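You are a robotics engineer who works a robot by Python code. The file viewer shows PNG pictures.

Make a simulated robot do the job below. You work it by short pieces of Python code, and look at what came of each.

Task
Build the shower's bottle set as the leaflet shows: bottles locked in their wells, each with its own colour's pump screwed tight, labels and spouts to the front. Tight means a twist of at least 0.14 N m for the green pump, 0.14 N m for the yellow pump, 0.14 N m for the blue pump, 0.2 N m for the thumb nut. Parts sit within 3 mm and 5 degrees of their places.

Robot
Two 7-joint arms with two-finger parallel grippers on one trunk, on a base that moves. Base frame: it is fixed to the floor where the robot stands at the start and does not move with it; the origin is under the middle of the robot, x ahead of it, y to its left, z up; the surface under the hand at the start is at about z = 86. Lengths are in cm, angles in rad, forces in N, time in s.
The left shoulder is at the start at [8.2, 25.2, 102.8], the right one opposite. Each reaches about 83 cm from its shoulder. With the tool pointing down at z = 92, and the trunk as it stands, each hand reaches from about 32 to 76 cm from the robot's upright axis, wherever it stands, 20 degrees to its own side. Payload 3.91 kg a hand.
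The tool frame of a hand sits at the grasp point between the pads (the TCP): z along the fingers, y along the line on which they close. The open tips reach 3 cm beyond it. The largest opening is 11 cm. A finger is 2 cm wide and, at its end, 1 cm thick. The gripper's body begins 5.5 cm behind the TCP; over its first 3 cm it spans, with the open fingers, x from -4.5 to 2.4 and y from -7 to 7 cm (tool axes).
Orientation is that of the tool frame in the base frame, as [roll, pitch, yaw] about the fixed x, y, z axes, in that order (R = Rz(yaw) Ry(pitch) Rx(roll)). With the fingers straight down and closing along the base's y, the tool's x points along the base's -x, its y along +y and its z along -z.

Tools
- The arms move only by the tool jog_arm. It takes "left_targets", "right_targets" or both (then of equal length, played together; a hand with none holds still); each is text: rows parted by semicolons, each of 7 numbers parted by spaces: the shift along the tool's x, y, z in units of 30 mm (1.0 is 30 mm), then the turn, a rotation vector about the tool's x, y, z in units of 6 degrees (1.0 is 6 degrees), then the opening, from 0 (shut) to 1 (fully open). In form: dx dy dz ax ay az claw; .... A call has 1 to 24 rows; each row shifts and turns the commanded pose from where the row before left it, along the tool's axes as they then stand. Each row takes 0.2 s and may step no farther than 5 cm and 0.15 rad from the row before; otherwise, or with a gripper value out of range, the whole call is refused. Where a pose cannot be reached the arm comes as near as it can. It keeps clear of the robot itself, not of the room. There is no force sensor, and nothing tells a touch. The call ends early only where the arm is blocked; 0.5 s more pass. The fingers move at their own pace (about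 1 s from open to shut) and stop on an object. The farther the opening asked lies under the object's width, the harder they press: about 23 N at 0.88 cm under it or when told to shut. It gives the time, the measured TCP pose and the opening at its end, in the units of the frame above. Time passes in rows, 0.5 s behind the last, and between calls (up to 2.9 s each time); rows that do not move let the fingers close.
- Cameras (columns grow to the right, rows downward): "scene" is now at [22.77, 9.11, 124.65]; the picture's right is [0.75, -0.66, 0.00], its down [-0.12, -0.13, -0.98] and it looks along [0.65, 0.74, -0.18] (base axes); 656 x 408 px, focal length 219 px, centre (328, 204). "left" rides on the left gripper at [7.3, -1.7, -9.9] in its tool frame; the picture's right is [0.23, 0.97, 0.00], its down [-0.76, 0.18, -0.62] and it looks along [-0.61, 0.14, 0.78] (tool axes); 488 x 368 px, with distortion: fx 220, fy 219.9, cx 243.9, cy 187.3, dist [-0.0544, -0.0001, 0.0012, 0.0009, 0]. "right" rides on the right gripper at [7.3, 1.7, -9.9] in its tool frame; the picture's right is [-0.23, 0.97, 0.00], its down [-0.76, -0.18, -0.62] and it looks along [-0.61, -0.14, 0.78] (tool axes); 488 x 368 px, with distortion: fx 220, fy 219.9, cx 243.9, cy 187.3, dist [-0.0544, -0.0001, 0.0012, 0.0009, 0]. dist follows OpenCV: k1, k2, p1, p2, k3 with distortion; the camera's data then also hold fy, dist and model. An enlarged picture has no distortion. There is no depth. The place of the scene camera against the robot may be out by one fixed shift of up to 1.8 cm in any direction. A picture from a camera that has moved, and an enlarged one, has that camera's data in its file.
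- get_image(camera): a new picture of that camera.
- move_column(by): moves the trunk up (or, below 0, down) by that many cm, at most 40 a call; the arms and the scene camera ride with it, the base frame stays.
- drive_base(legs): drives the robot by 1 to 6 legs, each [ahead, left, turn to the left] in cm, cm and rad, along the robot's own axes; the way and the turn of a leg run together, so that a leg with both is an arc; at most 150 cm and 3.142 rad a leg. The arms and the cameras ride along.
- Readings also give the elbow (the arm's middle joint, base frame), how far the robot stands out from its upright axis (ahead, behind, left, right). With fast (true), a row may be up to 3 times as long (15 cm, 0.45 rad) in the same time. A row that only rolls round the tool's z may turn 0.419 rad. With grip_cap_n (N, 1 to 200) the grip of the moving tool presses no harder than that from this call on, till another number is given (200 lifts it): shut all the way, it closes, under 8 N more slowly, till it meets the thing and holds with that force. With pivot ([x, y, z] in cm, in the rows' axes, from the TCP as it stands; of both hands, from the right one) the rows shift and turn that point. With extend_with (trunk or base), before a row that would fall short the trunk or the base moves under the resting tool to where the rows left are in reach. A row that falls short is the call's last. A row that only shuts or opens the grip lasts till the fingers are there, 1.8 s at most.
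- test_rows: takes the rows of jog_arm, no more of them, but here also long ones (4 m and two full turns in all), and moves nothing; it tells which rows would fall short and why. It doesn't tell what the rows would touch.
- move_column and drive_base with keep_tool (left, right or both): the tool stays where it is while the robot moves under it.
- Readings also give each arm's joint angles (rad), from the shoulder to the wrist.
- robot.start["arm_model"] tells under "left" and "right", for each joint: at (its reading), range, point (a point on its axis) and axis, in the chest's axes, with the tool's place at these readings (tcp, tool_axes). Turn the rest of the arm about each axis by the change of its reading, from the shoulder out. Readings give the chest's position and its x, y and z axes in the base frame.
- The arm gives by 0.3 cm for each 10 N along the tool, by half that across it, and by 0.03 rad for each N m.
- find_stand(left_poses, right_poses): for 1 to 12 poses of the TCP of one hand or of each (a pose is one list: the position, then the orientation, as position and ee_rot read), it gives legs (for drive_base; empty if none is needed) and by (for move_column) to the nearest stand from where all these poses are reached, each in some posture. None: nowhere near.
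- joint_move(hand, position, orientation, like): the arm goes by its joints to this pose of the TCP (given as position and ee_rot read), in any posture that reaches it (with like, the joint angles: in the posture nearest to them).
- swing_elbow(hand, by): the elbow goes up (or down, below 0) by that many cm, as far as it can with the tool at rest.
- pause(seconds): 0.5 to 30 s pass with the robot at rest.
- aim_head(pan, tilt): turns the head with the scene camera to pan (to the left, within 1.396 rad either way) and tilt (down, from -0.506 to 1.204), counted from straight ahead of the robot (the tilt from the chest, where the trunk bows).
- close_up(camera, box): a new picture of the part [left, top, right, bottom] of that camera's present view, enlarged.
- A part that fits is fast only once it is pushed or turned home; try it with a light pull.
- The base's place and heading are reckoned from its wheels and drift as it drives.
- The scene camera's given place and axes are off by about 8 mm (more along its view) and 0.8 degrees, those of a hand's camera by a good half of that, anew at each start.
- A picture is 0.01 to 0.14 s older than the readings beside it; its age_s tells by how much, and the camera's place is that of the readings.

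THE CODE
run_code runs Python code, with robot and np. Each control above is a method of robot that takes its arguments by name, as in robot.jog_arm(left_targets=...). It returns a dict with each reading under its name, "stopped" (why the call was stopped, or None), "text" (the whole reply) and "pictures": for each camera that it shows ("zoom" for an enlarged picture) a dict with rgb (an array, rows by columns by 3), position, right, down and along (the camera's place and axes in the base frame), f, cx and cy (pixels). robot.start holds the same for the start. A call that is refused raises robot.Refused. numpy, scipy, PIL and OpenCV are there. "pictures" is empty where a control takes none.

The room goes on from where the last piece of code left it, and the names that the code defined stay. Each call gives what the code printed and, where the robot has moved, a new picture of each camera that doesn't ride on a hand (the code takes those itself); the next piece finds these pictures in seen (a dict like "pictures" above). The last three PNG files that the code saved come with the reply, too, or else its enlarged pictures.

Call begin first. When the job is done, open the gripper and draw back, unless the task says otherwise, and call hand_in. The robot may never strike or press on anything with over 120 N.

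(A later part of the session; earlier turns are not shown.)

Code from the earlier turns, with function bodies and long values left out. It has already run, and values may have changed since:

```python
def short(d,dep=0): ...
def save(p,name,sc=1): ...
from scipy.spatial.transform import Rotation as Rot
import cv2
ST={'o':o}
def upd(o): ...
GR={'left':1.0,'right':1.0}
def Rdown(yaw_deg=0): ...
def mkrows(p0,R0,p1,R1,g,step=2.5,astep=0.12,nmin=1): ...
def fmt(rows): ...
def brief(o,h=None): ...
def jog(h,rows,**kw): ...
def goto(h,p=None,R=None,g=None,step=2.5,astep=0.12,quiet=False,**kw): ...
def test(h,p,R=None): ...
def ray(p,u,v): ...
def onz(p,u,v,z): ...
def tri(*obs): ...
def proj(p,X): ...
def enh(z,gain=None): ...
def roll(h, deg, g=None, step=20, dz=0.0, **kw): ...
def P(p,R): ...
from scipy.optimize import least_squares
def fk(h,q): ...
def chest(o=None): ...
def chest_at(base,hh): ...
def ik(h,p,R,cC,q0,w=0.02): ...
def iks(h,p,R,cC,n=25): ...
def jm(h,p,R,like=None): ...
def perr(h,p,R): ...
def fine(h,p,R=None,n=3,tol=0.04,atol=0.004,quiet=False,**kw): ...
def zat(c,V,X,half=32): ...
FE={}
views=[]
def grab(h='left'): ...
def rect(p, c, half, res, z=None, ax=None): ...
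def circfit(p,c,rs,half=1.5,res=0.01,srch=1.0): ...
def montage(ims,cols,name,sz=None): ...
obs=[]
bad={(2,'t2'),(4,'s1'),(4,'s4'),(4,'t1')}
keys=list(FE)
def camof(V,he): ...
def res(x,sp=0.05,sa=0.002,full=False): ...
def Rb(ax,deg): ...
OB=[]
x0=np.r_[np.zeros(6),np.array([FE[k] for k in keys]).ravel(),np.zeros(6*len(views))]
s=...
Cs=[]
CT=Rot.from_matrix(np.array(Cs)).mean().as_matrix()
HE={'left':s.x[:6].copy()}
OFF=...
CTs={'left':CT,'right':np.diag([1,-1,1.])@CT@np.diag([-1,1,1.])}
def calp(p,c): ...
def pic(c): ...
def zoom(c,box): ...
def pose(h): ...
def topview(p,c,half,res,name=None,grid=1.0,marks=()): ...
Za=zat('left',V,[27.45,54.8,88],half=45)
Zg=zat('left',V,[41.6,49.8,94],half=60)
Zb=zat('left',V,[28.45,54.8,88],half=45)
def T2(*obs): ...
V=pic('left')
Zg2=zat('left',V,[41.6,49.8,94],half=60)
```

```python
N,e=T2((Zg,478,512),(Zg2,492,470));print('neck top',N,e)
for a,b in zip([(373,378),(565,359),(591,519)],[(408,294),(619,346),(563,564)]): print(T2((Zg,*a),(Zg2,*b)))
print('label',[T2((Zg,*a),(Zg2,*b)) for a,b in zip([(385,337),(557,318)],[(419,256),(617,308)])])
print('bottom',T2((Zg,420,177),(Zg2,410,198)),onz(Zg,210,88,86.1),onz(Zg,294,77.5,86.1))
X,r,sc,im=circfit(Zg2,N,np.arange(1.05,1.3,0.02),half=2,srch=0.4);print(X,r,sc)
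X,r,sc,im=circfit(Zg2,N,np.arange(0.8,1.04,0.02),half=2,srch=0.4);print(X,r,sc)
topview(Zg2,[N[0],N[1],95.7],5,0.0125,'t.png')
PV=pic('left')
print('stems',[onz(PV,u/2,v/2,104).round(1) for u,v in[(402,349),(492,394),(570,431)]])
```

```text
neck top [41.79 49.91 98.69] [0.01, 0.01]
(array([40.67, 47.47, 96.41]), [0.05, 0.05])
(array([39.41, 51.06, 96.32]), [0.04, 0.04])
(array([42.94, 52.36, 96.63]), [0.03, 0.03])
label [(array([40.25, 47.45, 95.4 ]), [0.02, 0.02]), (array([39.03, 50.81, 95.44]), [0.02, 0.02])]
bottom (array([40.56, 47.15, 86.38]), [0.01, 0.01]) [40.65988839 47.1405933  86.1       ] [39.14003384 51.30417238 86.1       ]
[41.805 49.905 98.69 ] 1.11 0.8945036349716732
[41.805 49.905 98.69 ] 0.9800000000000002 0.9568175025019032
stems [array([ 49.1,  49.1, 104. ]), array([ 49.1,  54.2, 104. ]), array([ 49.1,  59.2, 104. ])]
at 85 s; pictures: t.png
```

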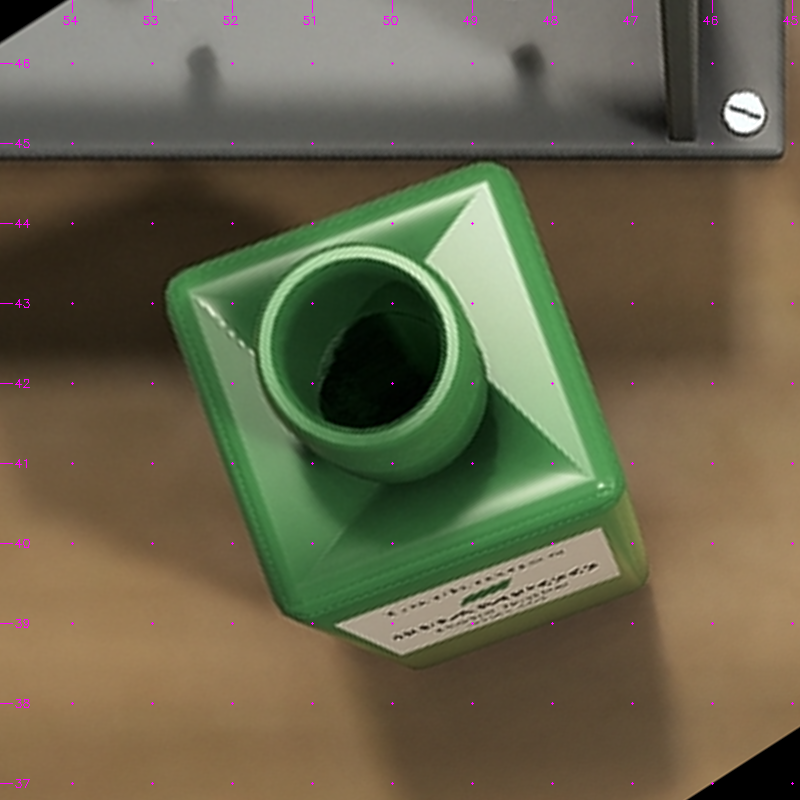

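```python
o=goto('left',[35,56.5,110],Rdown(0),quiet=True); o=robot.pause(seconds=0.5)
V=pic('left');print(V['position'],V['tcp'])
def locate(V,h='left',ks=None,show=None):
    out={};ims=[]
    for k in ks or FE:
        u,v=proj(V,FE[k])[0]
        if not(8<u<480 and 8<v<360): continue
        Z=zat(h,V,FE[k])
        X,r,sc,im=circfit(Z,FE[k],np.arange(0.38,0.43,0.01) if k[0]=='s' else np.arange(0.19,0.22,0.01),half=1.8,srch=1.3)
        print(k,X.round(2),(X-FE[k]).round(2),round(r,2),round(sc,2));out[k]=(X,sc);ims.append(im)
    if show: montage(ims,len(ims),show,(200,200))
    return out
locate(V)
ims=[]
for y in (61.4,54.8,48.2):
    Z=zat('left',V,[27.5,y,87],half=40)
    im=topview(Z,[27.45,y,87.9],4,0.016)
    ims.append(im)
montage(ims,3,'t.png')
```

```text
[ 27.17248666  54.85439289 119.30456188] [ 34.64174586  56.46277921 109.61554962]
s2 [30.64 41.72 86.64] [-0.09 -0.03  0.  ] 0.4 0.93
s3 [24.1  67.78 86.64] [-0.07 -0.08  0.  ] 0.39 0.91
s4 [30.66 67.77 86.65] [-0.07 -0.09  0.  ] 0.4 0.96
t2 [27.38 66.49 98.84] [-0.07 -0.09  0.  ] 0.2 0.88
at 88 s; pictures: scene, t.png
```

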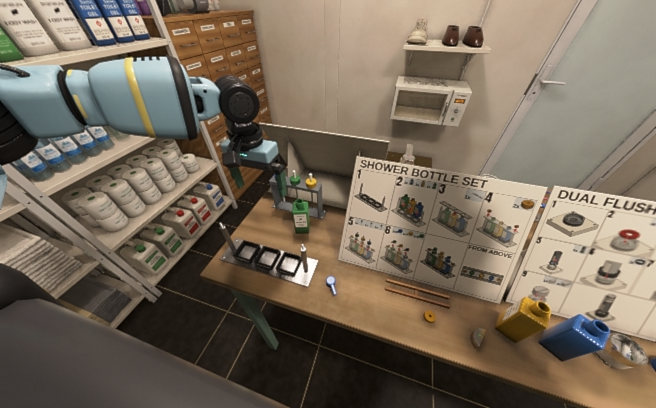

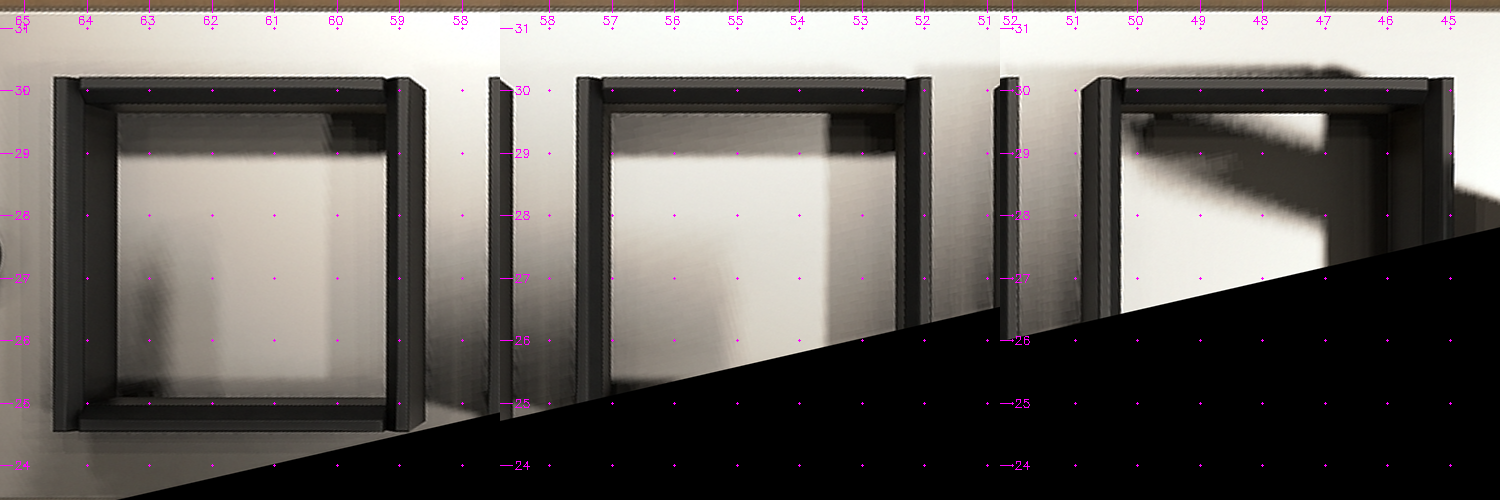

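```python
def grip(h,w_cm,cap=None):
    g=float(np.clip(w_cm/11.0,0,1));kw={} if cap is None else {'grip_cap_n':cap}
    o=jog(h,[[0,0,0,0,0,0,g]],**kw); print('width',o[h+'_grip_width'],o.get('stopped')); return o
def intool(V,u,v,axis,val):
    c,d=ray(V,u,v);c=V['R'].T@(c-V['tcp']);d=V['R'].T@d
    return (c+d*(val-c[axis])/d[axis]).round(2)
V=pic('left')
for uv in [(317,255),(285,250),(250,288),(222,291),(180,345),(130,395),(650,323),(668,325),(702,375),(725,385),(790,500)]: print(uv,intool(V,uv[0]/2,uv[1]/2,0,1.0))
print('inner face',[intool(V,u/2,v/2,1,-5.5) for u,v in[(317,255),(317,310)]],[intool(V,u/2,v/2,1,5.5) for u,v in[(650,323),(630,365)]])
GB=np.array([41.8,49.9,98.7])
o=goto('left',[41.8,49.9,110],Rdown(20),g=4.6/11,quiet=True)
o=fine('left',[41.8,49.9,103],Rdown(20),step=1.5)
V=pic('left');print(V['tcp']);Z=zat('left',V,GB,half=70);save(Z,'z0.png',2)
X,r,sc,im=circfit(Z,GB,np.arange(0.9,1.04,0.02),half=2,srch=0.6);print(X,r,sc)
```

```text
(317, 255) [ 1.   -5.49  2.74]
(285, 250) [ 1.   -6.42  2.67]
(250, 288) [ 1.   -6.43  0.24]
(222, 291) [ 1.   -6.97 -0.13]
(180, 345) [ 1.   -6.78 -2.41]
(130, 395) [ 1.   -6.85 -4.01]
(650, 323) [1.   5.37 2.73]
(668, 325) [1.   6.08 2.86]
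(702, 375) [1.   6.24 0.19]
(725, 385) [ 1.    6.88 -0.1 ]
(790, 500) [ 1.    6.66 -4.11]
inner face [array([ 0.99, -5.5 ,  2.77]), array([-0.95, -5.5 ,  2.72])] [array([0.88, 5.5 , 2.97]), array([-0.86,  5.5 ,  2.83])]
left [41.82, 49.83, 103.1] [-3.136, 0.002, -2.788] w 4.58 q [1.951, 0.616, -2.082, 1.388, 1.843, -1.246, 1.031] el [17.12, 66.11, 131.04]
EXTRA ["left joints allow a turn about the tool's z of: [4.014, -2.094]"]
err 0.21 0.0077 tries 3
[ 41.59116346  49.92325659 102.99777851]
[41.625 49.945 98.7  ] 0.9400000000000001 0.8641279103102699
at 92 s; pictures: scene, z0.png
```

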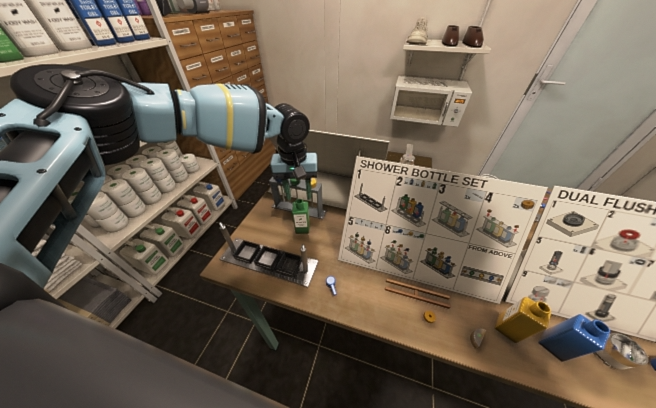

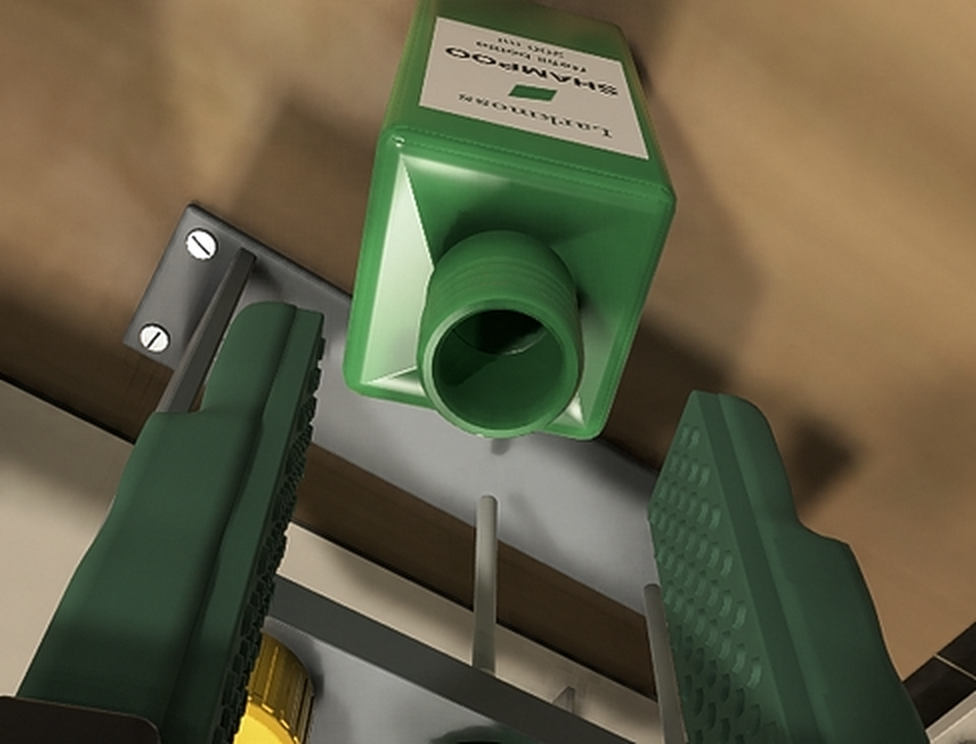

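```python
o=goto('left',[41.625,49.945,100.0],Rdown(20),step=1.0)
o=grip('left',0)
V=pic('left');Z=zat('left',V,V['tcp']+[0,0,-3],half=90);save(Z,'z0.png',2)
print(V['tcp'])
def up(h,dz,step=1.5,**kw):
    R=pose(h)[1];n=int(np.ceil(abs(dz)/step));d=R.T@np.array([0,0,dz])/n/3
    return jog(h,[[*d,0,0,0,GR[h]]]*n,**kw)
o=up('left',4,1.0);brief(o,'left')
V=pic('left');Z=zat('left',V,V['tcp']+[0,0,-3],half=90);save(Z,'z1.png',2)
S=pic('scene');save(zat('scene',S,V['tcp']+[0,0,-6],half=40),'z2.png',1.5)
```

```text
left [41.75, 49.97, 100.15] [3.136, -0.005, -2.797] w 4.58 q [1.89, 0.599, -2.082, 1.354, 1.819, -1.216, 1.018] el [17.71, 65.67, 129.28]
EXTRA ["left joints allow a turn about the tool's z of: [4.014, -2.094]"]
width 2.24 None
[ 41.67068944  49.94114401 100.16977363]
left [41.96, 49.9, 103.86] [3.138, -0.008, -2.797] w 2.24 q [1.963, 0.607, -2.077, 1.374, 1.859, -1.274, 1.014] el [16.86, 66.02, 131.38]
EXTRA ["left joints allow a turn about the tool's z of: [4.014, -2.094]"]
at 94 s; pictures: scene, z0.png, z1.png, z2.png
```

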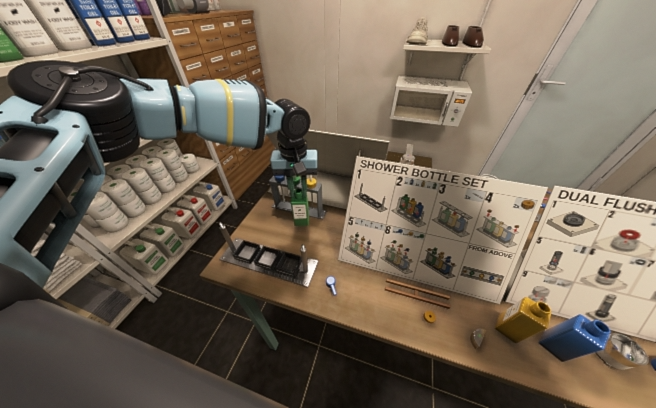

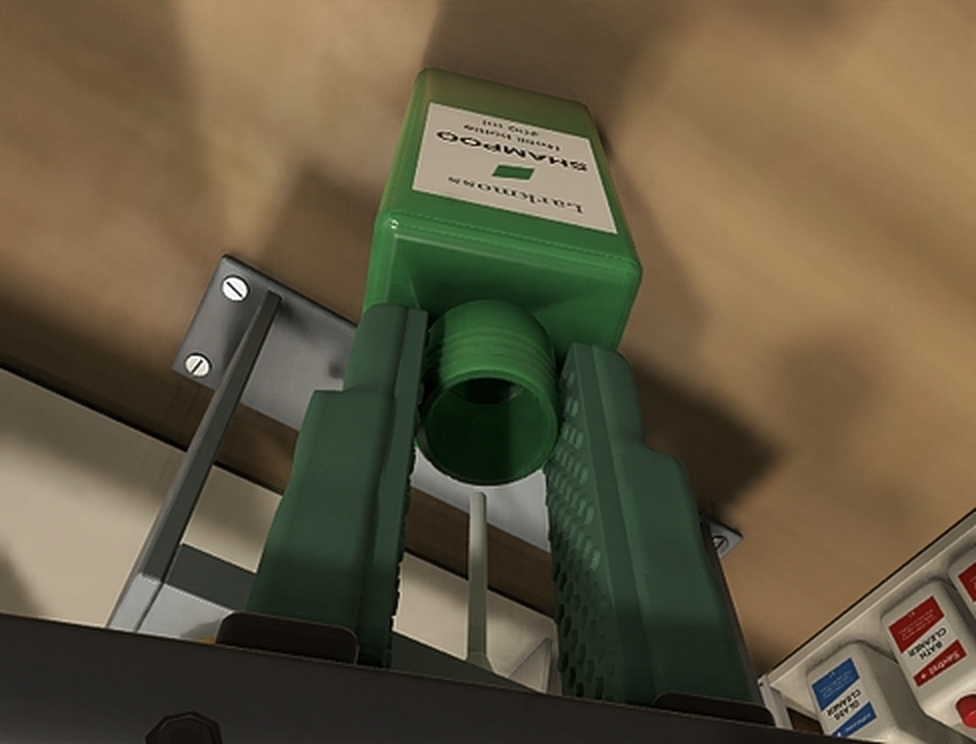

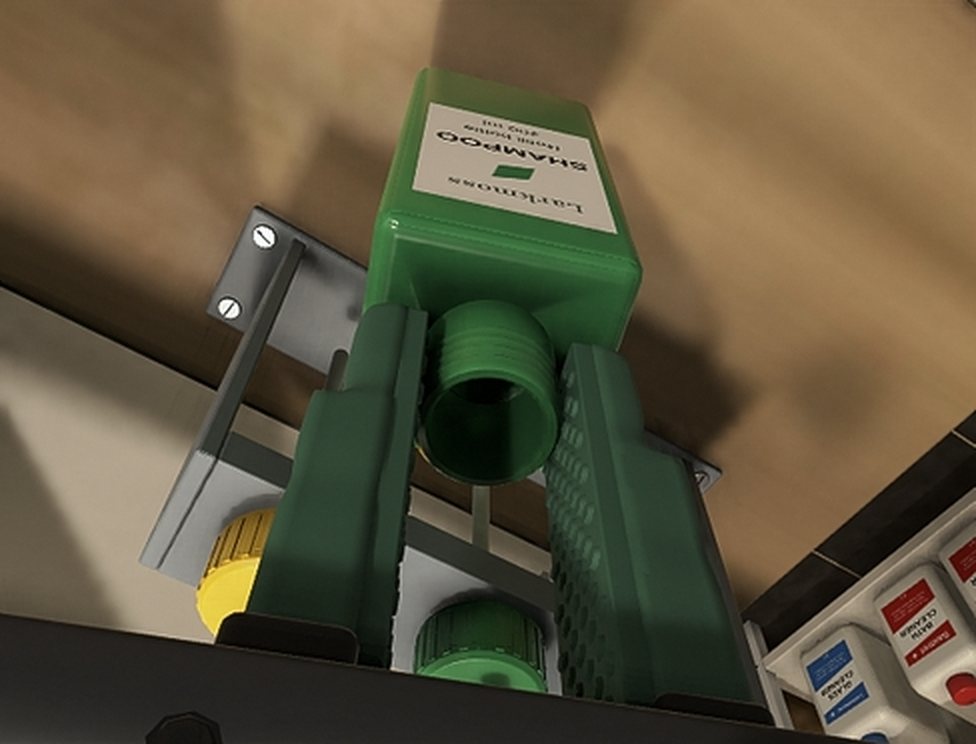

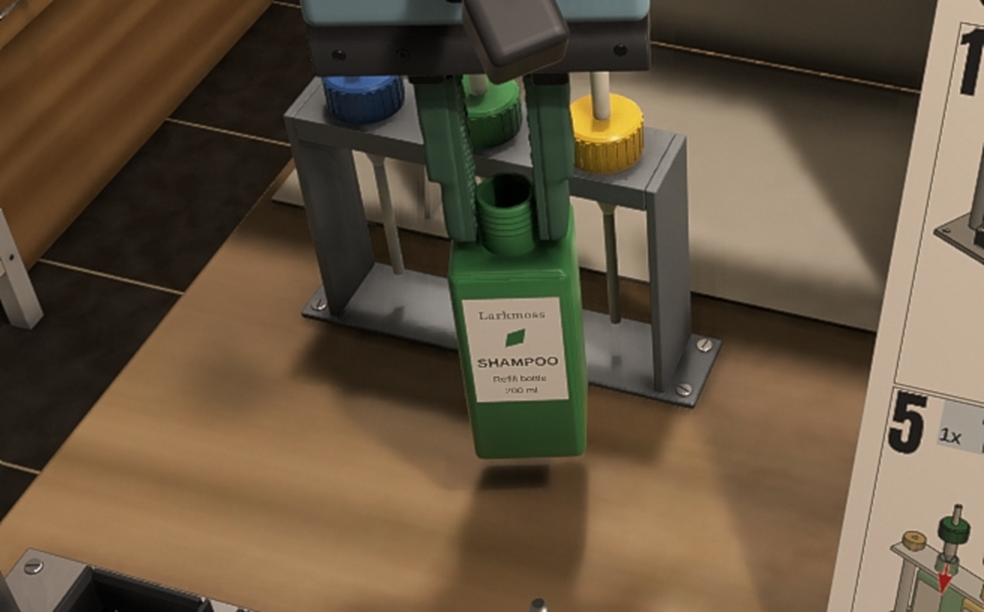

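```python
o=goto('left',[34,57,105],Rdown(0),step=1.5,quiet=True)
o=goto('left',[27.445,61.6,104.2],Rdown(0),step=1.5)
def draw(Z,segs,name,sc=2):
    im=cv2.resize(Z['rgb'],None,fx=sc,fy=sc,interpolation=cv2.INTER_CUBIC)
    for pts,col in segs:
        uv=(proj(Z,pts)+0.5)*sc-0.5
        cv2.polylines(im,[np.round(uv*16).astype(np.int32)],False,col,1,cv2.LINE_AA,4)
    save(im,name)
def sq(c,h,R=np.eye(3)): return np.array(c)+np.array([[h,h,0],[h,-h,0],[-h,-h,0],[-h,h,0],[h,h,0]])@R.T
def circ(c,r,R=np.eye(3)):
    t=np.linspace(0,2*np.pi,60);return np.array(c)+np.stack([r*np.cos(t),r*np.sin(t),0*t],1)@R.T
V=pic('left');print(V['tcp'],Rot.from_matrix(V['R']@Rdown(0).T).as_rotvec())
lo=locate(V,show='m.png')
Z=zat('left',V,[25.5,61.6,92],half=55)
w=lambda v:V['tcp']+V['R']@np.array(v)
draw(Z,[(sq(w([0,0,14.0]),2.25,V['R']),(255,0,0)),(sq(w([0,0,3.85]),2.25,V['R']),(255,0,0)),(sq([27.445,61.61,88.6],2.78),(0,255,255))],'z0.png')
```

```text
left [27.43, 61.62, 104.19] [3.136, -0.004, -3.141] w 0.0 q [2.096, 1.196, -2.11, 1.96, 1.63, -1.36, 0.723] el [2.96, 79.41, 129.71]
EXTRA ["left joints allow a turn about the tool's z of: [3.665, -2.269]"]
[ 27.29299795  61.65760982 104.33016151] [0.00401869 0.00230371 0.00246008]
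s1 [24.22 41.7  86.66] [ 0.07 -0.05  0.  ] 0.41 0.9
s2 [30.82 41.69 86.64] [ 0.09 -0.06  0.  ] 0.41 0.84
s3 [24.2  67.83 86.64] [ 0.04 -0.03  0.  ] 0.39 0.92
s4 [30.78 67.8  86.65] [ 0.05 -0.06  0.  ] 0.38 0.84
t2 [27.5  66.56 98.84] [ 0.05 -0.03  0.  ] 0.2 0.98
at 98 s; pictures: scene, m.png, z0.png
```

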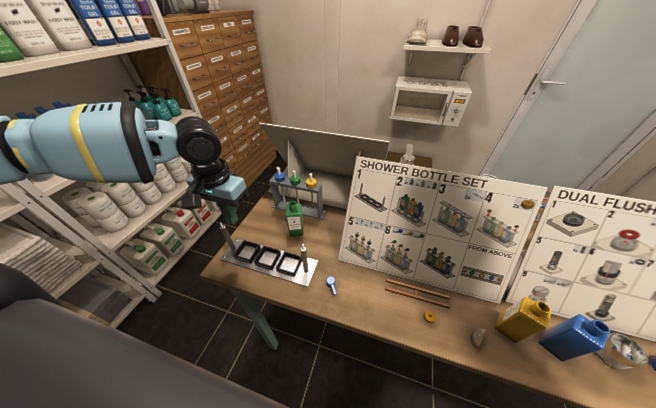

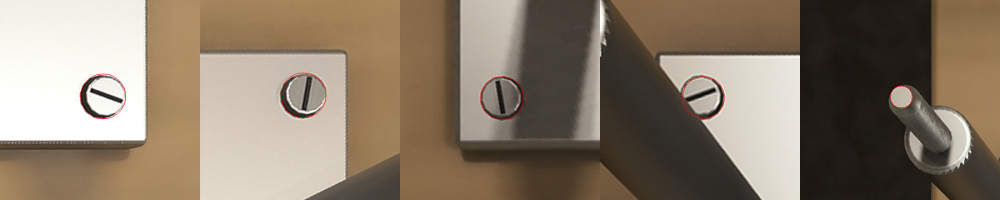

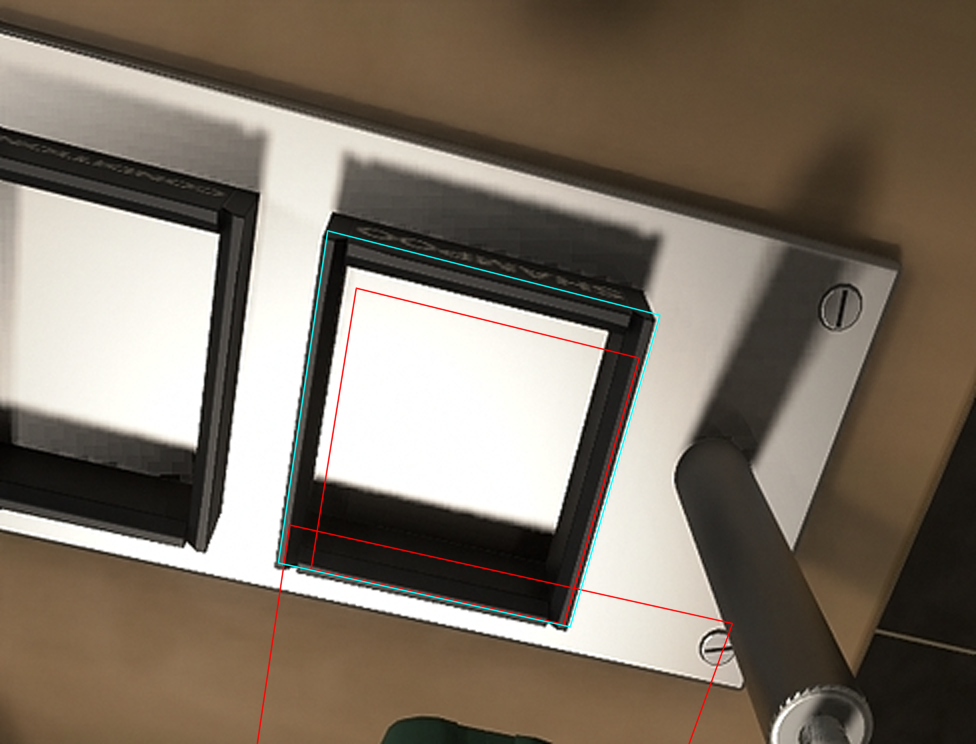

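```python
S=pic('scene');Zs=zoom('scene',(250,160,350,260));save(Zs,'z0.png',1.5)
o=grip('left',7)
o=goto('left',[33,53,110],Rdown(0))
V=pic('left');Zg=zat('left',V,[40,51,94],half=70);save(Zg,'z1.png',2)
```

```text
width 7.01 None
left [33.1, 52.87, 109.95] [-3.141, -0.002, -3.141] w 7.01 q [2.117, 0.895, -2.007, 1.794, 1.792, -1.407, 0.829] el [10.56, 73.53, 133.38]
EXTRA ["left joints allow a turn about the tool's z of: [3.84, -2.269]"]
at 101 s; pictures: scene, z0.png, z1.png
```

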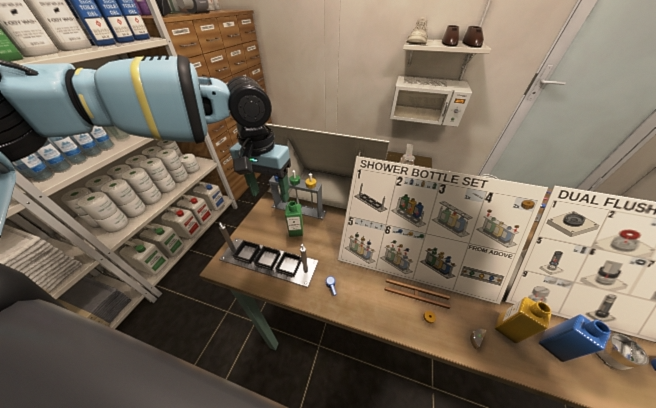

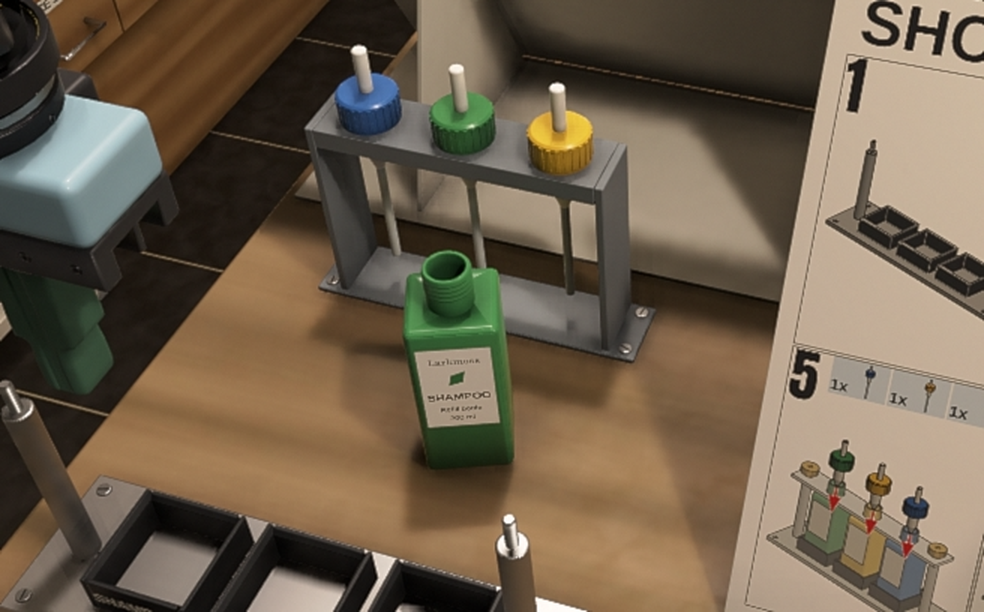

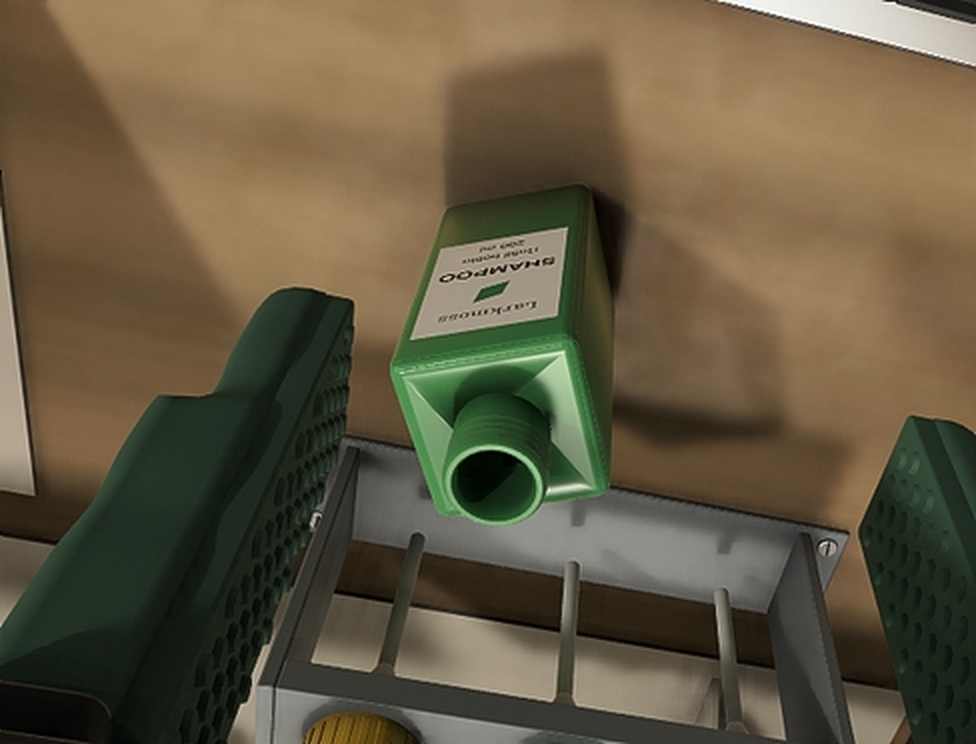

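```python
N=onz(Zg,495/2,482/2,98.7);a=onz(Zg,411/2,340/2,95.42);b=onz(Zg,558/2,318/2,95.42);yaw=np.degrees(np.arctan2(*(b-a)[[1,0]]))-90;print(N,a,b,yaw)
o=goto('left',[N[0],N[1],110],Rdown(yaw-90),g=7/11,astep=0.14,quiet=True)
o=goto('left',[N[0],N[1],103.5],Rdown(yaw-90),step=1.5)
V=pic('left');Z=zat('left',V,N+[0,0,-2],half=80);save(Z,'z0.png',2)
X,r,sc,im=circfit(Z,N,np.arange(0.9,1.04,0.02),half=2,srch=0.6);print(X,r,sc,V['tcp'])
Ry=Rb('z',yaw)
draw(Z,[(sq([X[0],X[1],96.2],2.25,Ry),(255,0,0)),(sq([X[0],X[1],86.15],2.25,Ry),(255,0,0)),(circ(X,r),(255,0,0))],'z0.png')
```

```text
[39.9692808  51.46783896 98.7       ] [38.64794986 48.9481925  95.42      ] [37.31658198 52.24100308 95.42      ] 22.014748221132166
left [40.08, 51.61, 103.48] [3.136, 0.0, 1.957] w 7.01 q [1.902, 0.723, -1.95, 1.487, 1.728, -1.328, -0.463] el [15.52, 69.02, 129.08]
EXTRA ["left joints allow a turn about the tool's z of: [2.443, -3.491]"]
[40.1042808  51.52283896 98.7       ] 0.9400000000000001 0.9408847830417987 [ 39.99852747  51.65989032 103.47584623]
at 104 s; pictures: scene, z0.png
```

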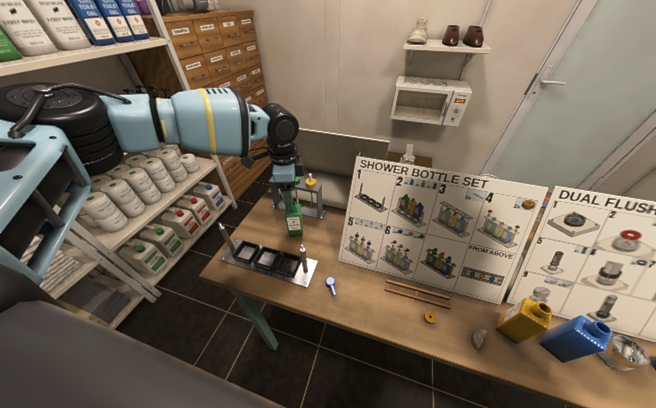

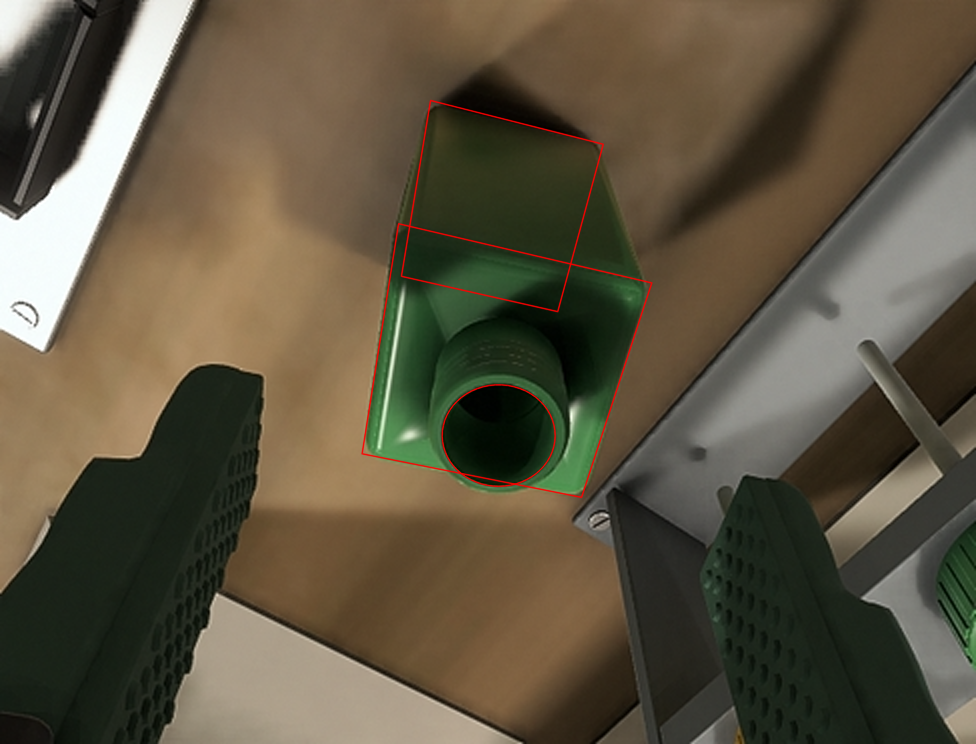

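```python
o=goto('left',[X[0],X[1],98.0],Rdown(yaw-90),g=6.2/11,step=1.0)
V=pic('left');save(V,'l.png',2)
S=pic('scene');save(zat('scene',S,V['tcp']+[3,0,2],half=34),'z2.png',1.5)
```

```text
left [40.0, 51.2, 98.03] [-3.141, 0.0, 1.949] w 6.24 q [1.794, 0.693, -1.974, 1.443, 1.684, -1.234, -0.473] el [16.36, 68.17, 126.66]
EXTRA ["left joints allow a turn about the tool's z of: [2.443, -3.491]"]
at 106 s; pictures: scene, l.png, z2.png
```

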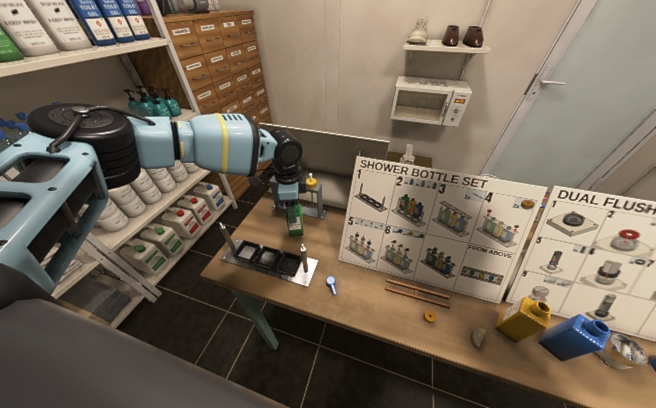

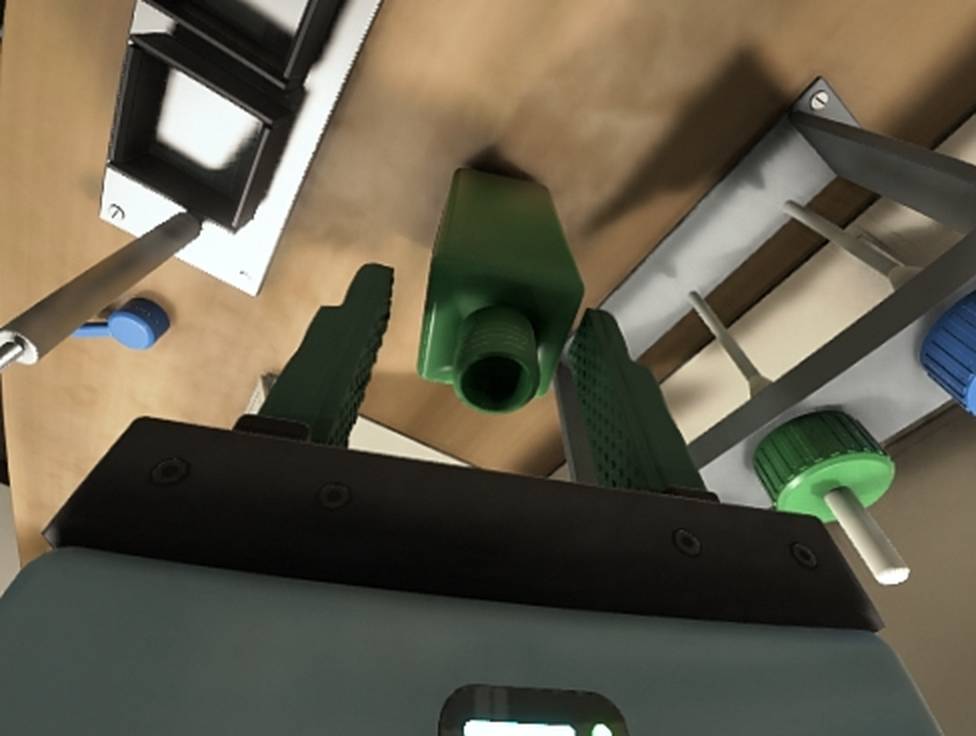

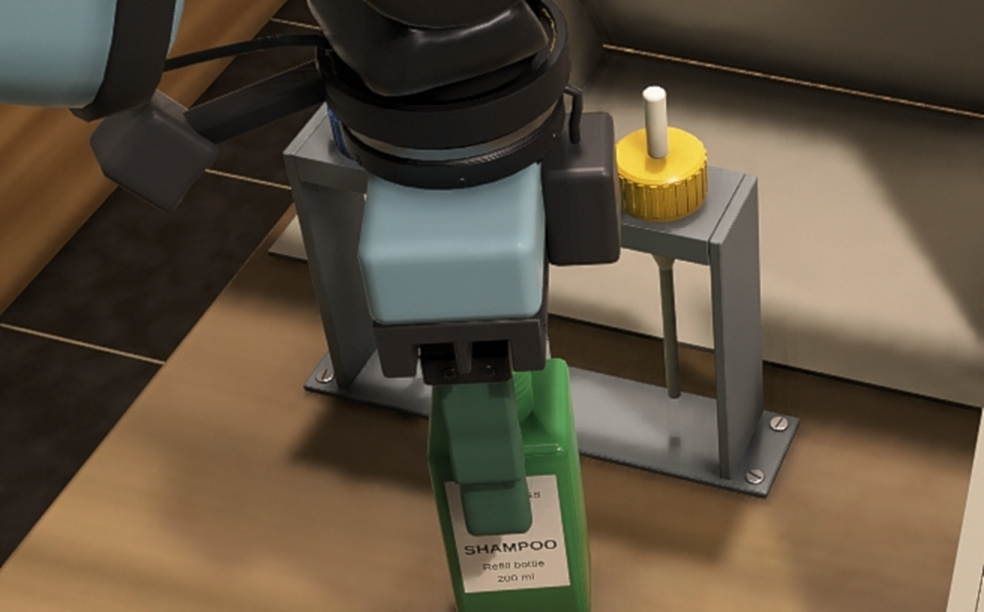

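```python
print('green stem top',T2((V,893,575),(PV,492,394)),'collar top',T2((V,836,490),(PV,493,364)))
def neck(V,N,h='left',srch=0.7):
    Z=zat(h,V,N,half=45);X,r,sc,im=circfit(Z,N,np.arange(0.9,1.0,0.01),half=2,srch=srch)
    print('neck',X.round(2),round(r,2),round(sc,2),'in tool',(V['R'].T@(X-V['tcp'])).round(2));return X
X=neck(V,N)
o=goto('left',[X[0],X[1],95.5],Rdown(yaw-90),step=1.0)
V=pic('left');X=neck(V,N)
o=grip('left',0)
V=pic('left');X=neck(V,N);zg=V['tcp'][2]
o=up('left',1.0,0.5);o=upd(robot.pause(seconds=2));brief(o,'left')
V=pic('left');X=neck(V,N+[0,0,V['tcp'][2]-zg]);save(V,'l.png',2)
```

```text
green stem top (array([ 50.17,  54.83, 102.58]), [0.01, 0.01]) collar top (array([50.06, 54.86, 99.97]), [0.02, 0.02])
neck [40.12 51.64 98.7 ] 0.95 0.73 in tool [ 0.14  0.24 -0.84]
left [40.17, 51.42, 95.65] [-3.139, -0.003, 1.96] w 6.24 q [1.749, 0.681, -1.974, 1.408, 1.667, -1.203, -0.478] el [16.02, 68.01, 125.57]
EXTRA ["left joints allow a turn about the tool's z of: [2.443, -3.491]"]
neck [39.96 51.57 98.7 ] 0.9 0.54 in tool [ 0.23 -0.14 -3.06]
width 4.57 None
neck [40.06 51.46 98.7 ] 0.9 0.47 in tool [ 0.04 -0.07 -3.07]
left [40.24, 51.56, 96.58] [-3.139, -0.003, 1.96] w 4.57 q [1.763, 0.688, -1.967, 1.419, 1.67, -1.22, -0.476] el [16.13, 68.36, 125.68]
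neck [40.01 51.6  99.68] 0.9 0.49 in tool [ 0.05 -0.06 -3.07]
at 111 s; pictures: scene, l.png
```

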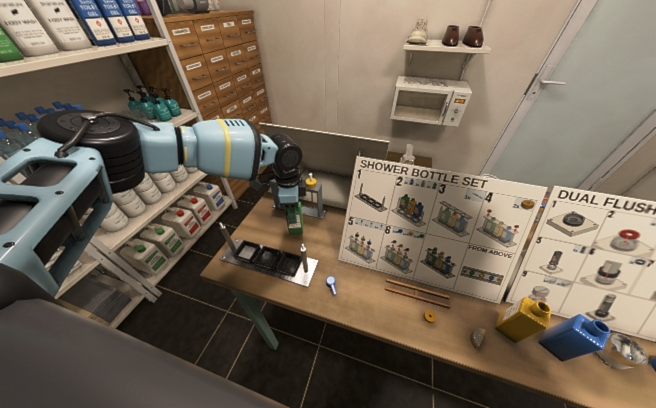

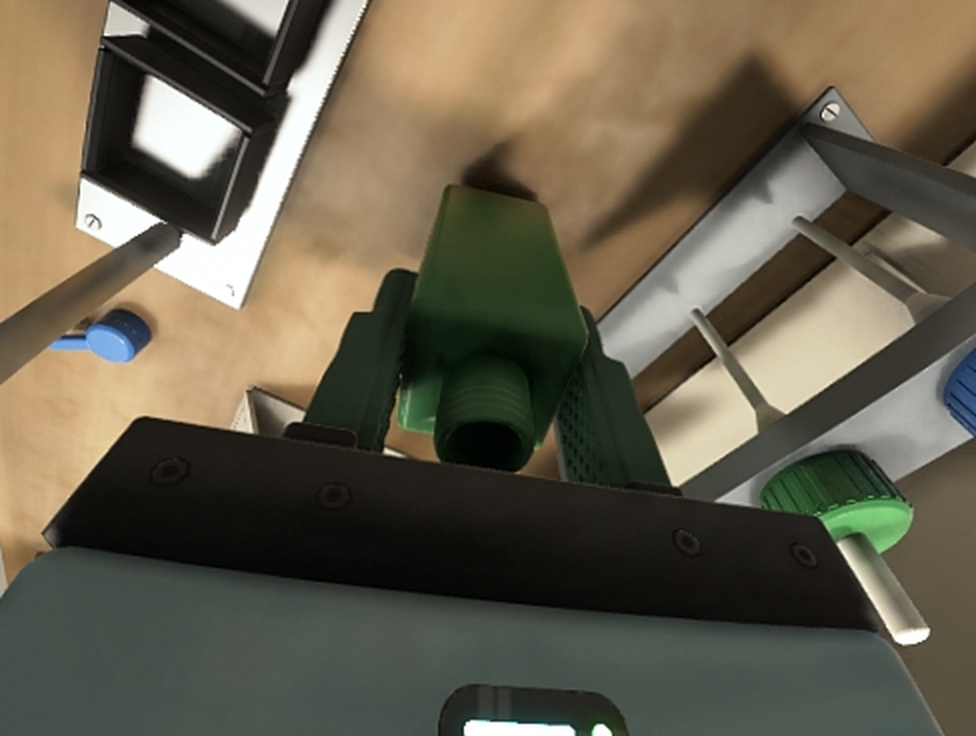

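```python
o=goto('left',[36.5,59,96.8],Rdown(-90),step=1.0,astep=0.06)
V=pic('left');X=neck(V,V['tcp']+[0,0,3.07])
if o['left_grip_width']>4.3:
    o=goto('left',[36.5,61.6,99.4],Rdown(-90),step=1.0,quiet=True)
    o=goto('left',[27.445,61.6,99.3],Rdown(-90),step=1.0)
    V=pic('left');X=neck(V,V['tcp']+[0,0,3.07]);print(V['tcp'],Rot.from_matrix(V['R']@Rdown(-90).T).as_rotvec())
    lo=locate(V,show='m.png')
    Z=zat('left',V,[27.45,63,92],half=70)
    w=lambda v:V['tcp']+V['R']@np.array(v)
    draw(Z,[(sq(w([0,0,9.48]),2.3,V['R']),(255,0,0)),(sq(w([0,0,-0.6]),2.3,V['R']),(255,0,0)),(sq([27.445,61.61,88.6],2.78),(0,255,255))],'z0.png')
```

```text
left [36.74, 59.04, 96.74] [3.139, 0.0, 1.572] w 4.57 q [1.789, 0.908, -1.983, 1.555, 1.628, -1.218, -0.941] el [11.62, 73.69, 125.99]
EXTRA ["left joints allow a turn about the tool's z of: [1.92, -4.014]"]
neck [36.53 59.05 99.8 ] 0.95 0.55 in tool [-0.01 -0.04 -3.07]
left [27.56, 61.45, 99.21] [-3.141, -0.008, 1.574] w 4.57 q [1.916, 1.183, -2.044, 1.937, 1.534, -1.281, -0.824] el [4.1, 78.57, 127.06]
EXTRA ["left joints allow a turn about the tool's z of: [2.094, -3.84]"]
neck [ 27.42  61.53 102.34] 0.93 0.51 in tool [ 0.01 -0.02 -3.07]
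[27.43142737 61.54548819 99.26657592] [0.00704166 0.00133988 0.00339946]
s1 [23.28 42.69 86.66] [-0.88  0.94  0.  ] 0.38 0.33
s2 [30.81 42.78 86.64] [0.07 1.02 0.  ] 0.38 0.29
s3 [24.1  67.98 86.64] [-0.07  0.11  0.  ] 0.38 0.91
s4 [30.65 67.97 86.65] [-0.09  0.11  0.  ] 0.4 0.97
t1 [28.08 43.92 98.82] [0.62 0.88 0.  ] 0.19 0.38
t2 [27.38 66.68 98.84] [-0.07  0.09  0.  ] 0.19 0.96
at 116 s; pictures: scene, m.png, z0.png
```

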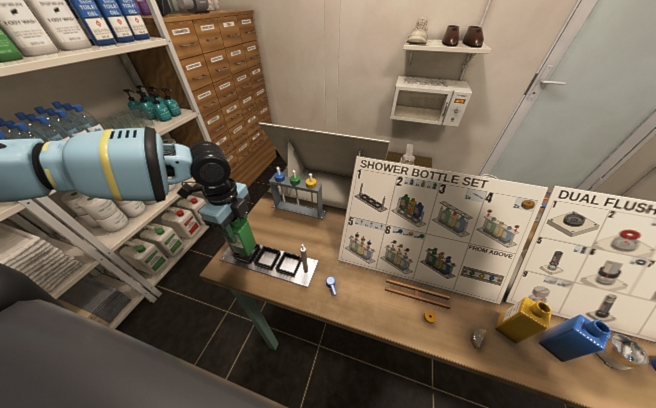

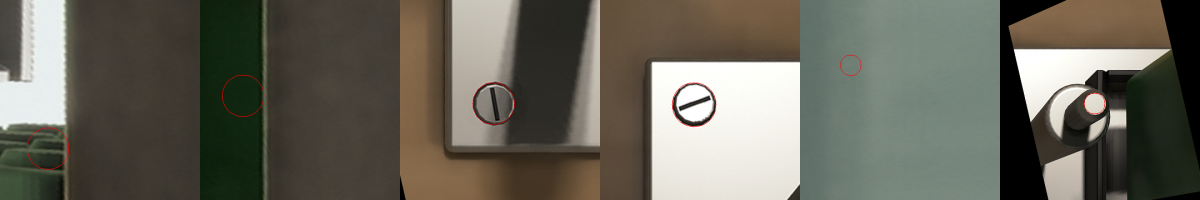

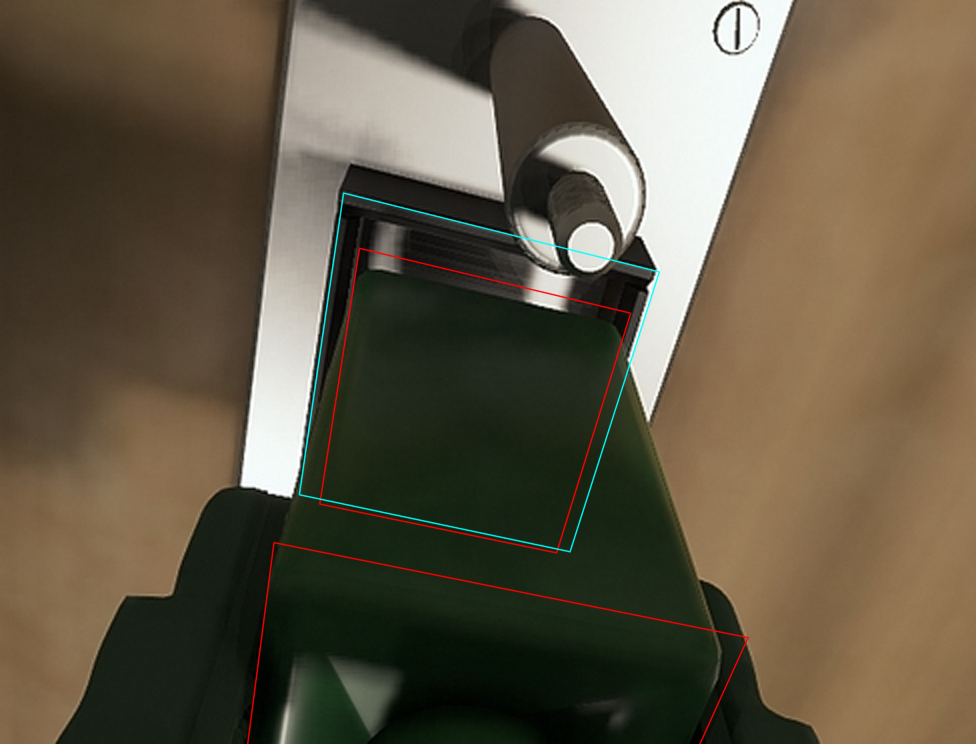

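```python
def bright(Z,g=0.55):
    Z=dict(Z);Z['rgb']=(255*(Z['rgb']/255.)**g).astype(np.uint8);return Z
Z=zat('left',V,[27.45,64,90],half=35)
draw(bright(Z),[(sq(w([0,0,9.48]),2.22,V['R']),(255,0,0)),(sq([27.445-0.07,61.61+0.1,88.6],2.78),(0,255,255))],'z0.png')
S=pic('scene');save(zat('scene',S,[27.45,61.6,92],half=34),'z2.png',1.5)
Z2=zat('left',V,w([1,0,-2]),half=70)
draw(bright(Z2),[(sq(w([0,0,-0.6]),2.25,V['R']),(255,0,0)),(circ(w([0,0,-3.07]),0.95,V['R']),(255,0,0))],'z1.png')
```

```text
at 116 s; pictures: z0.png, z2.png, z1.png
```

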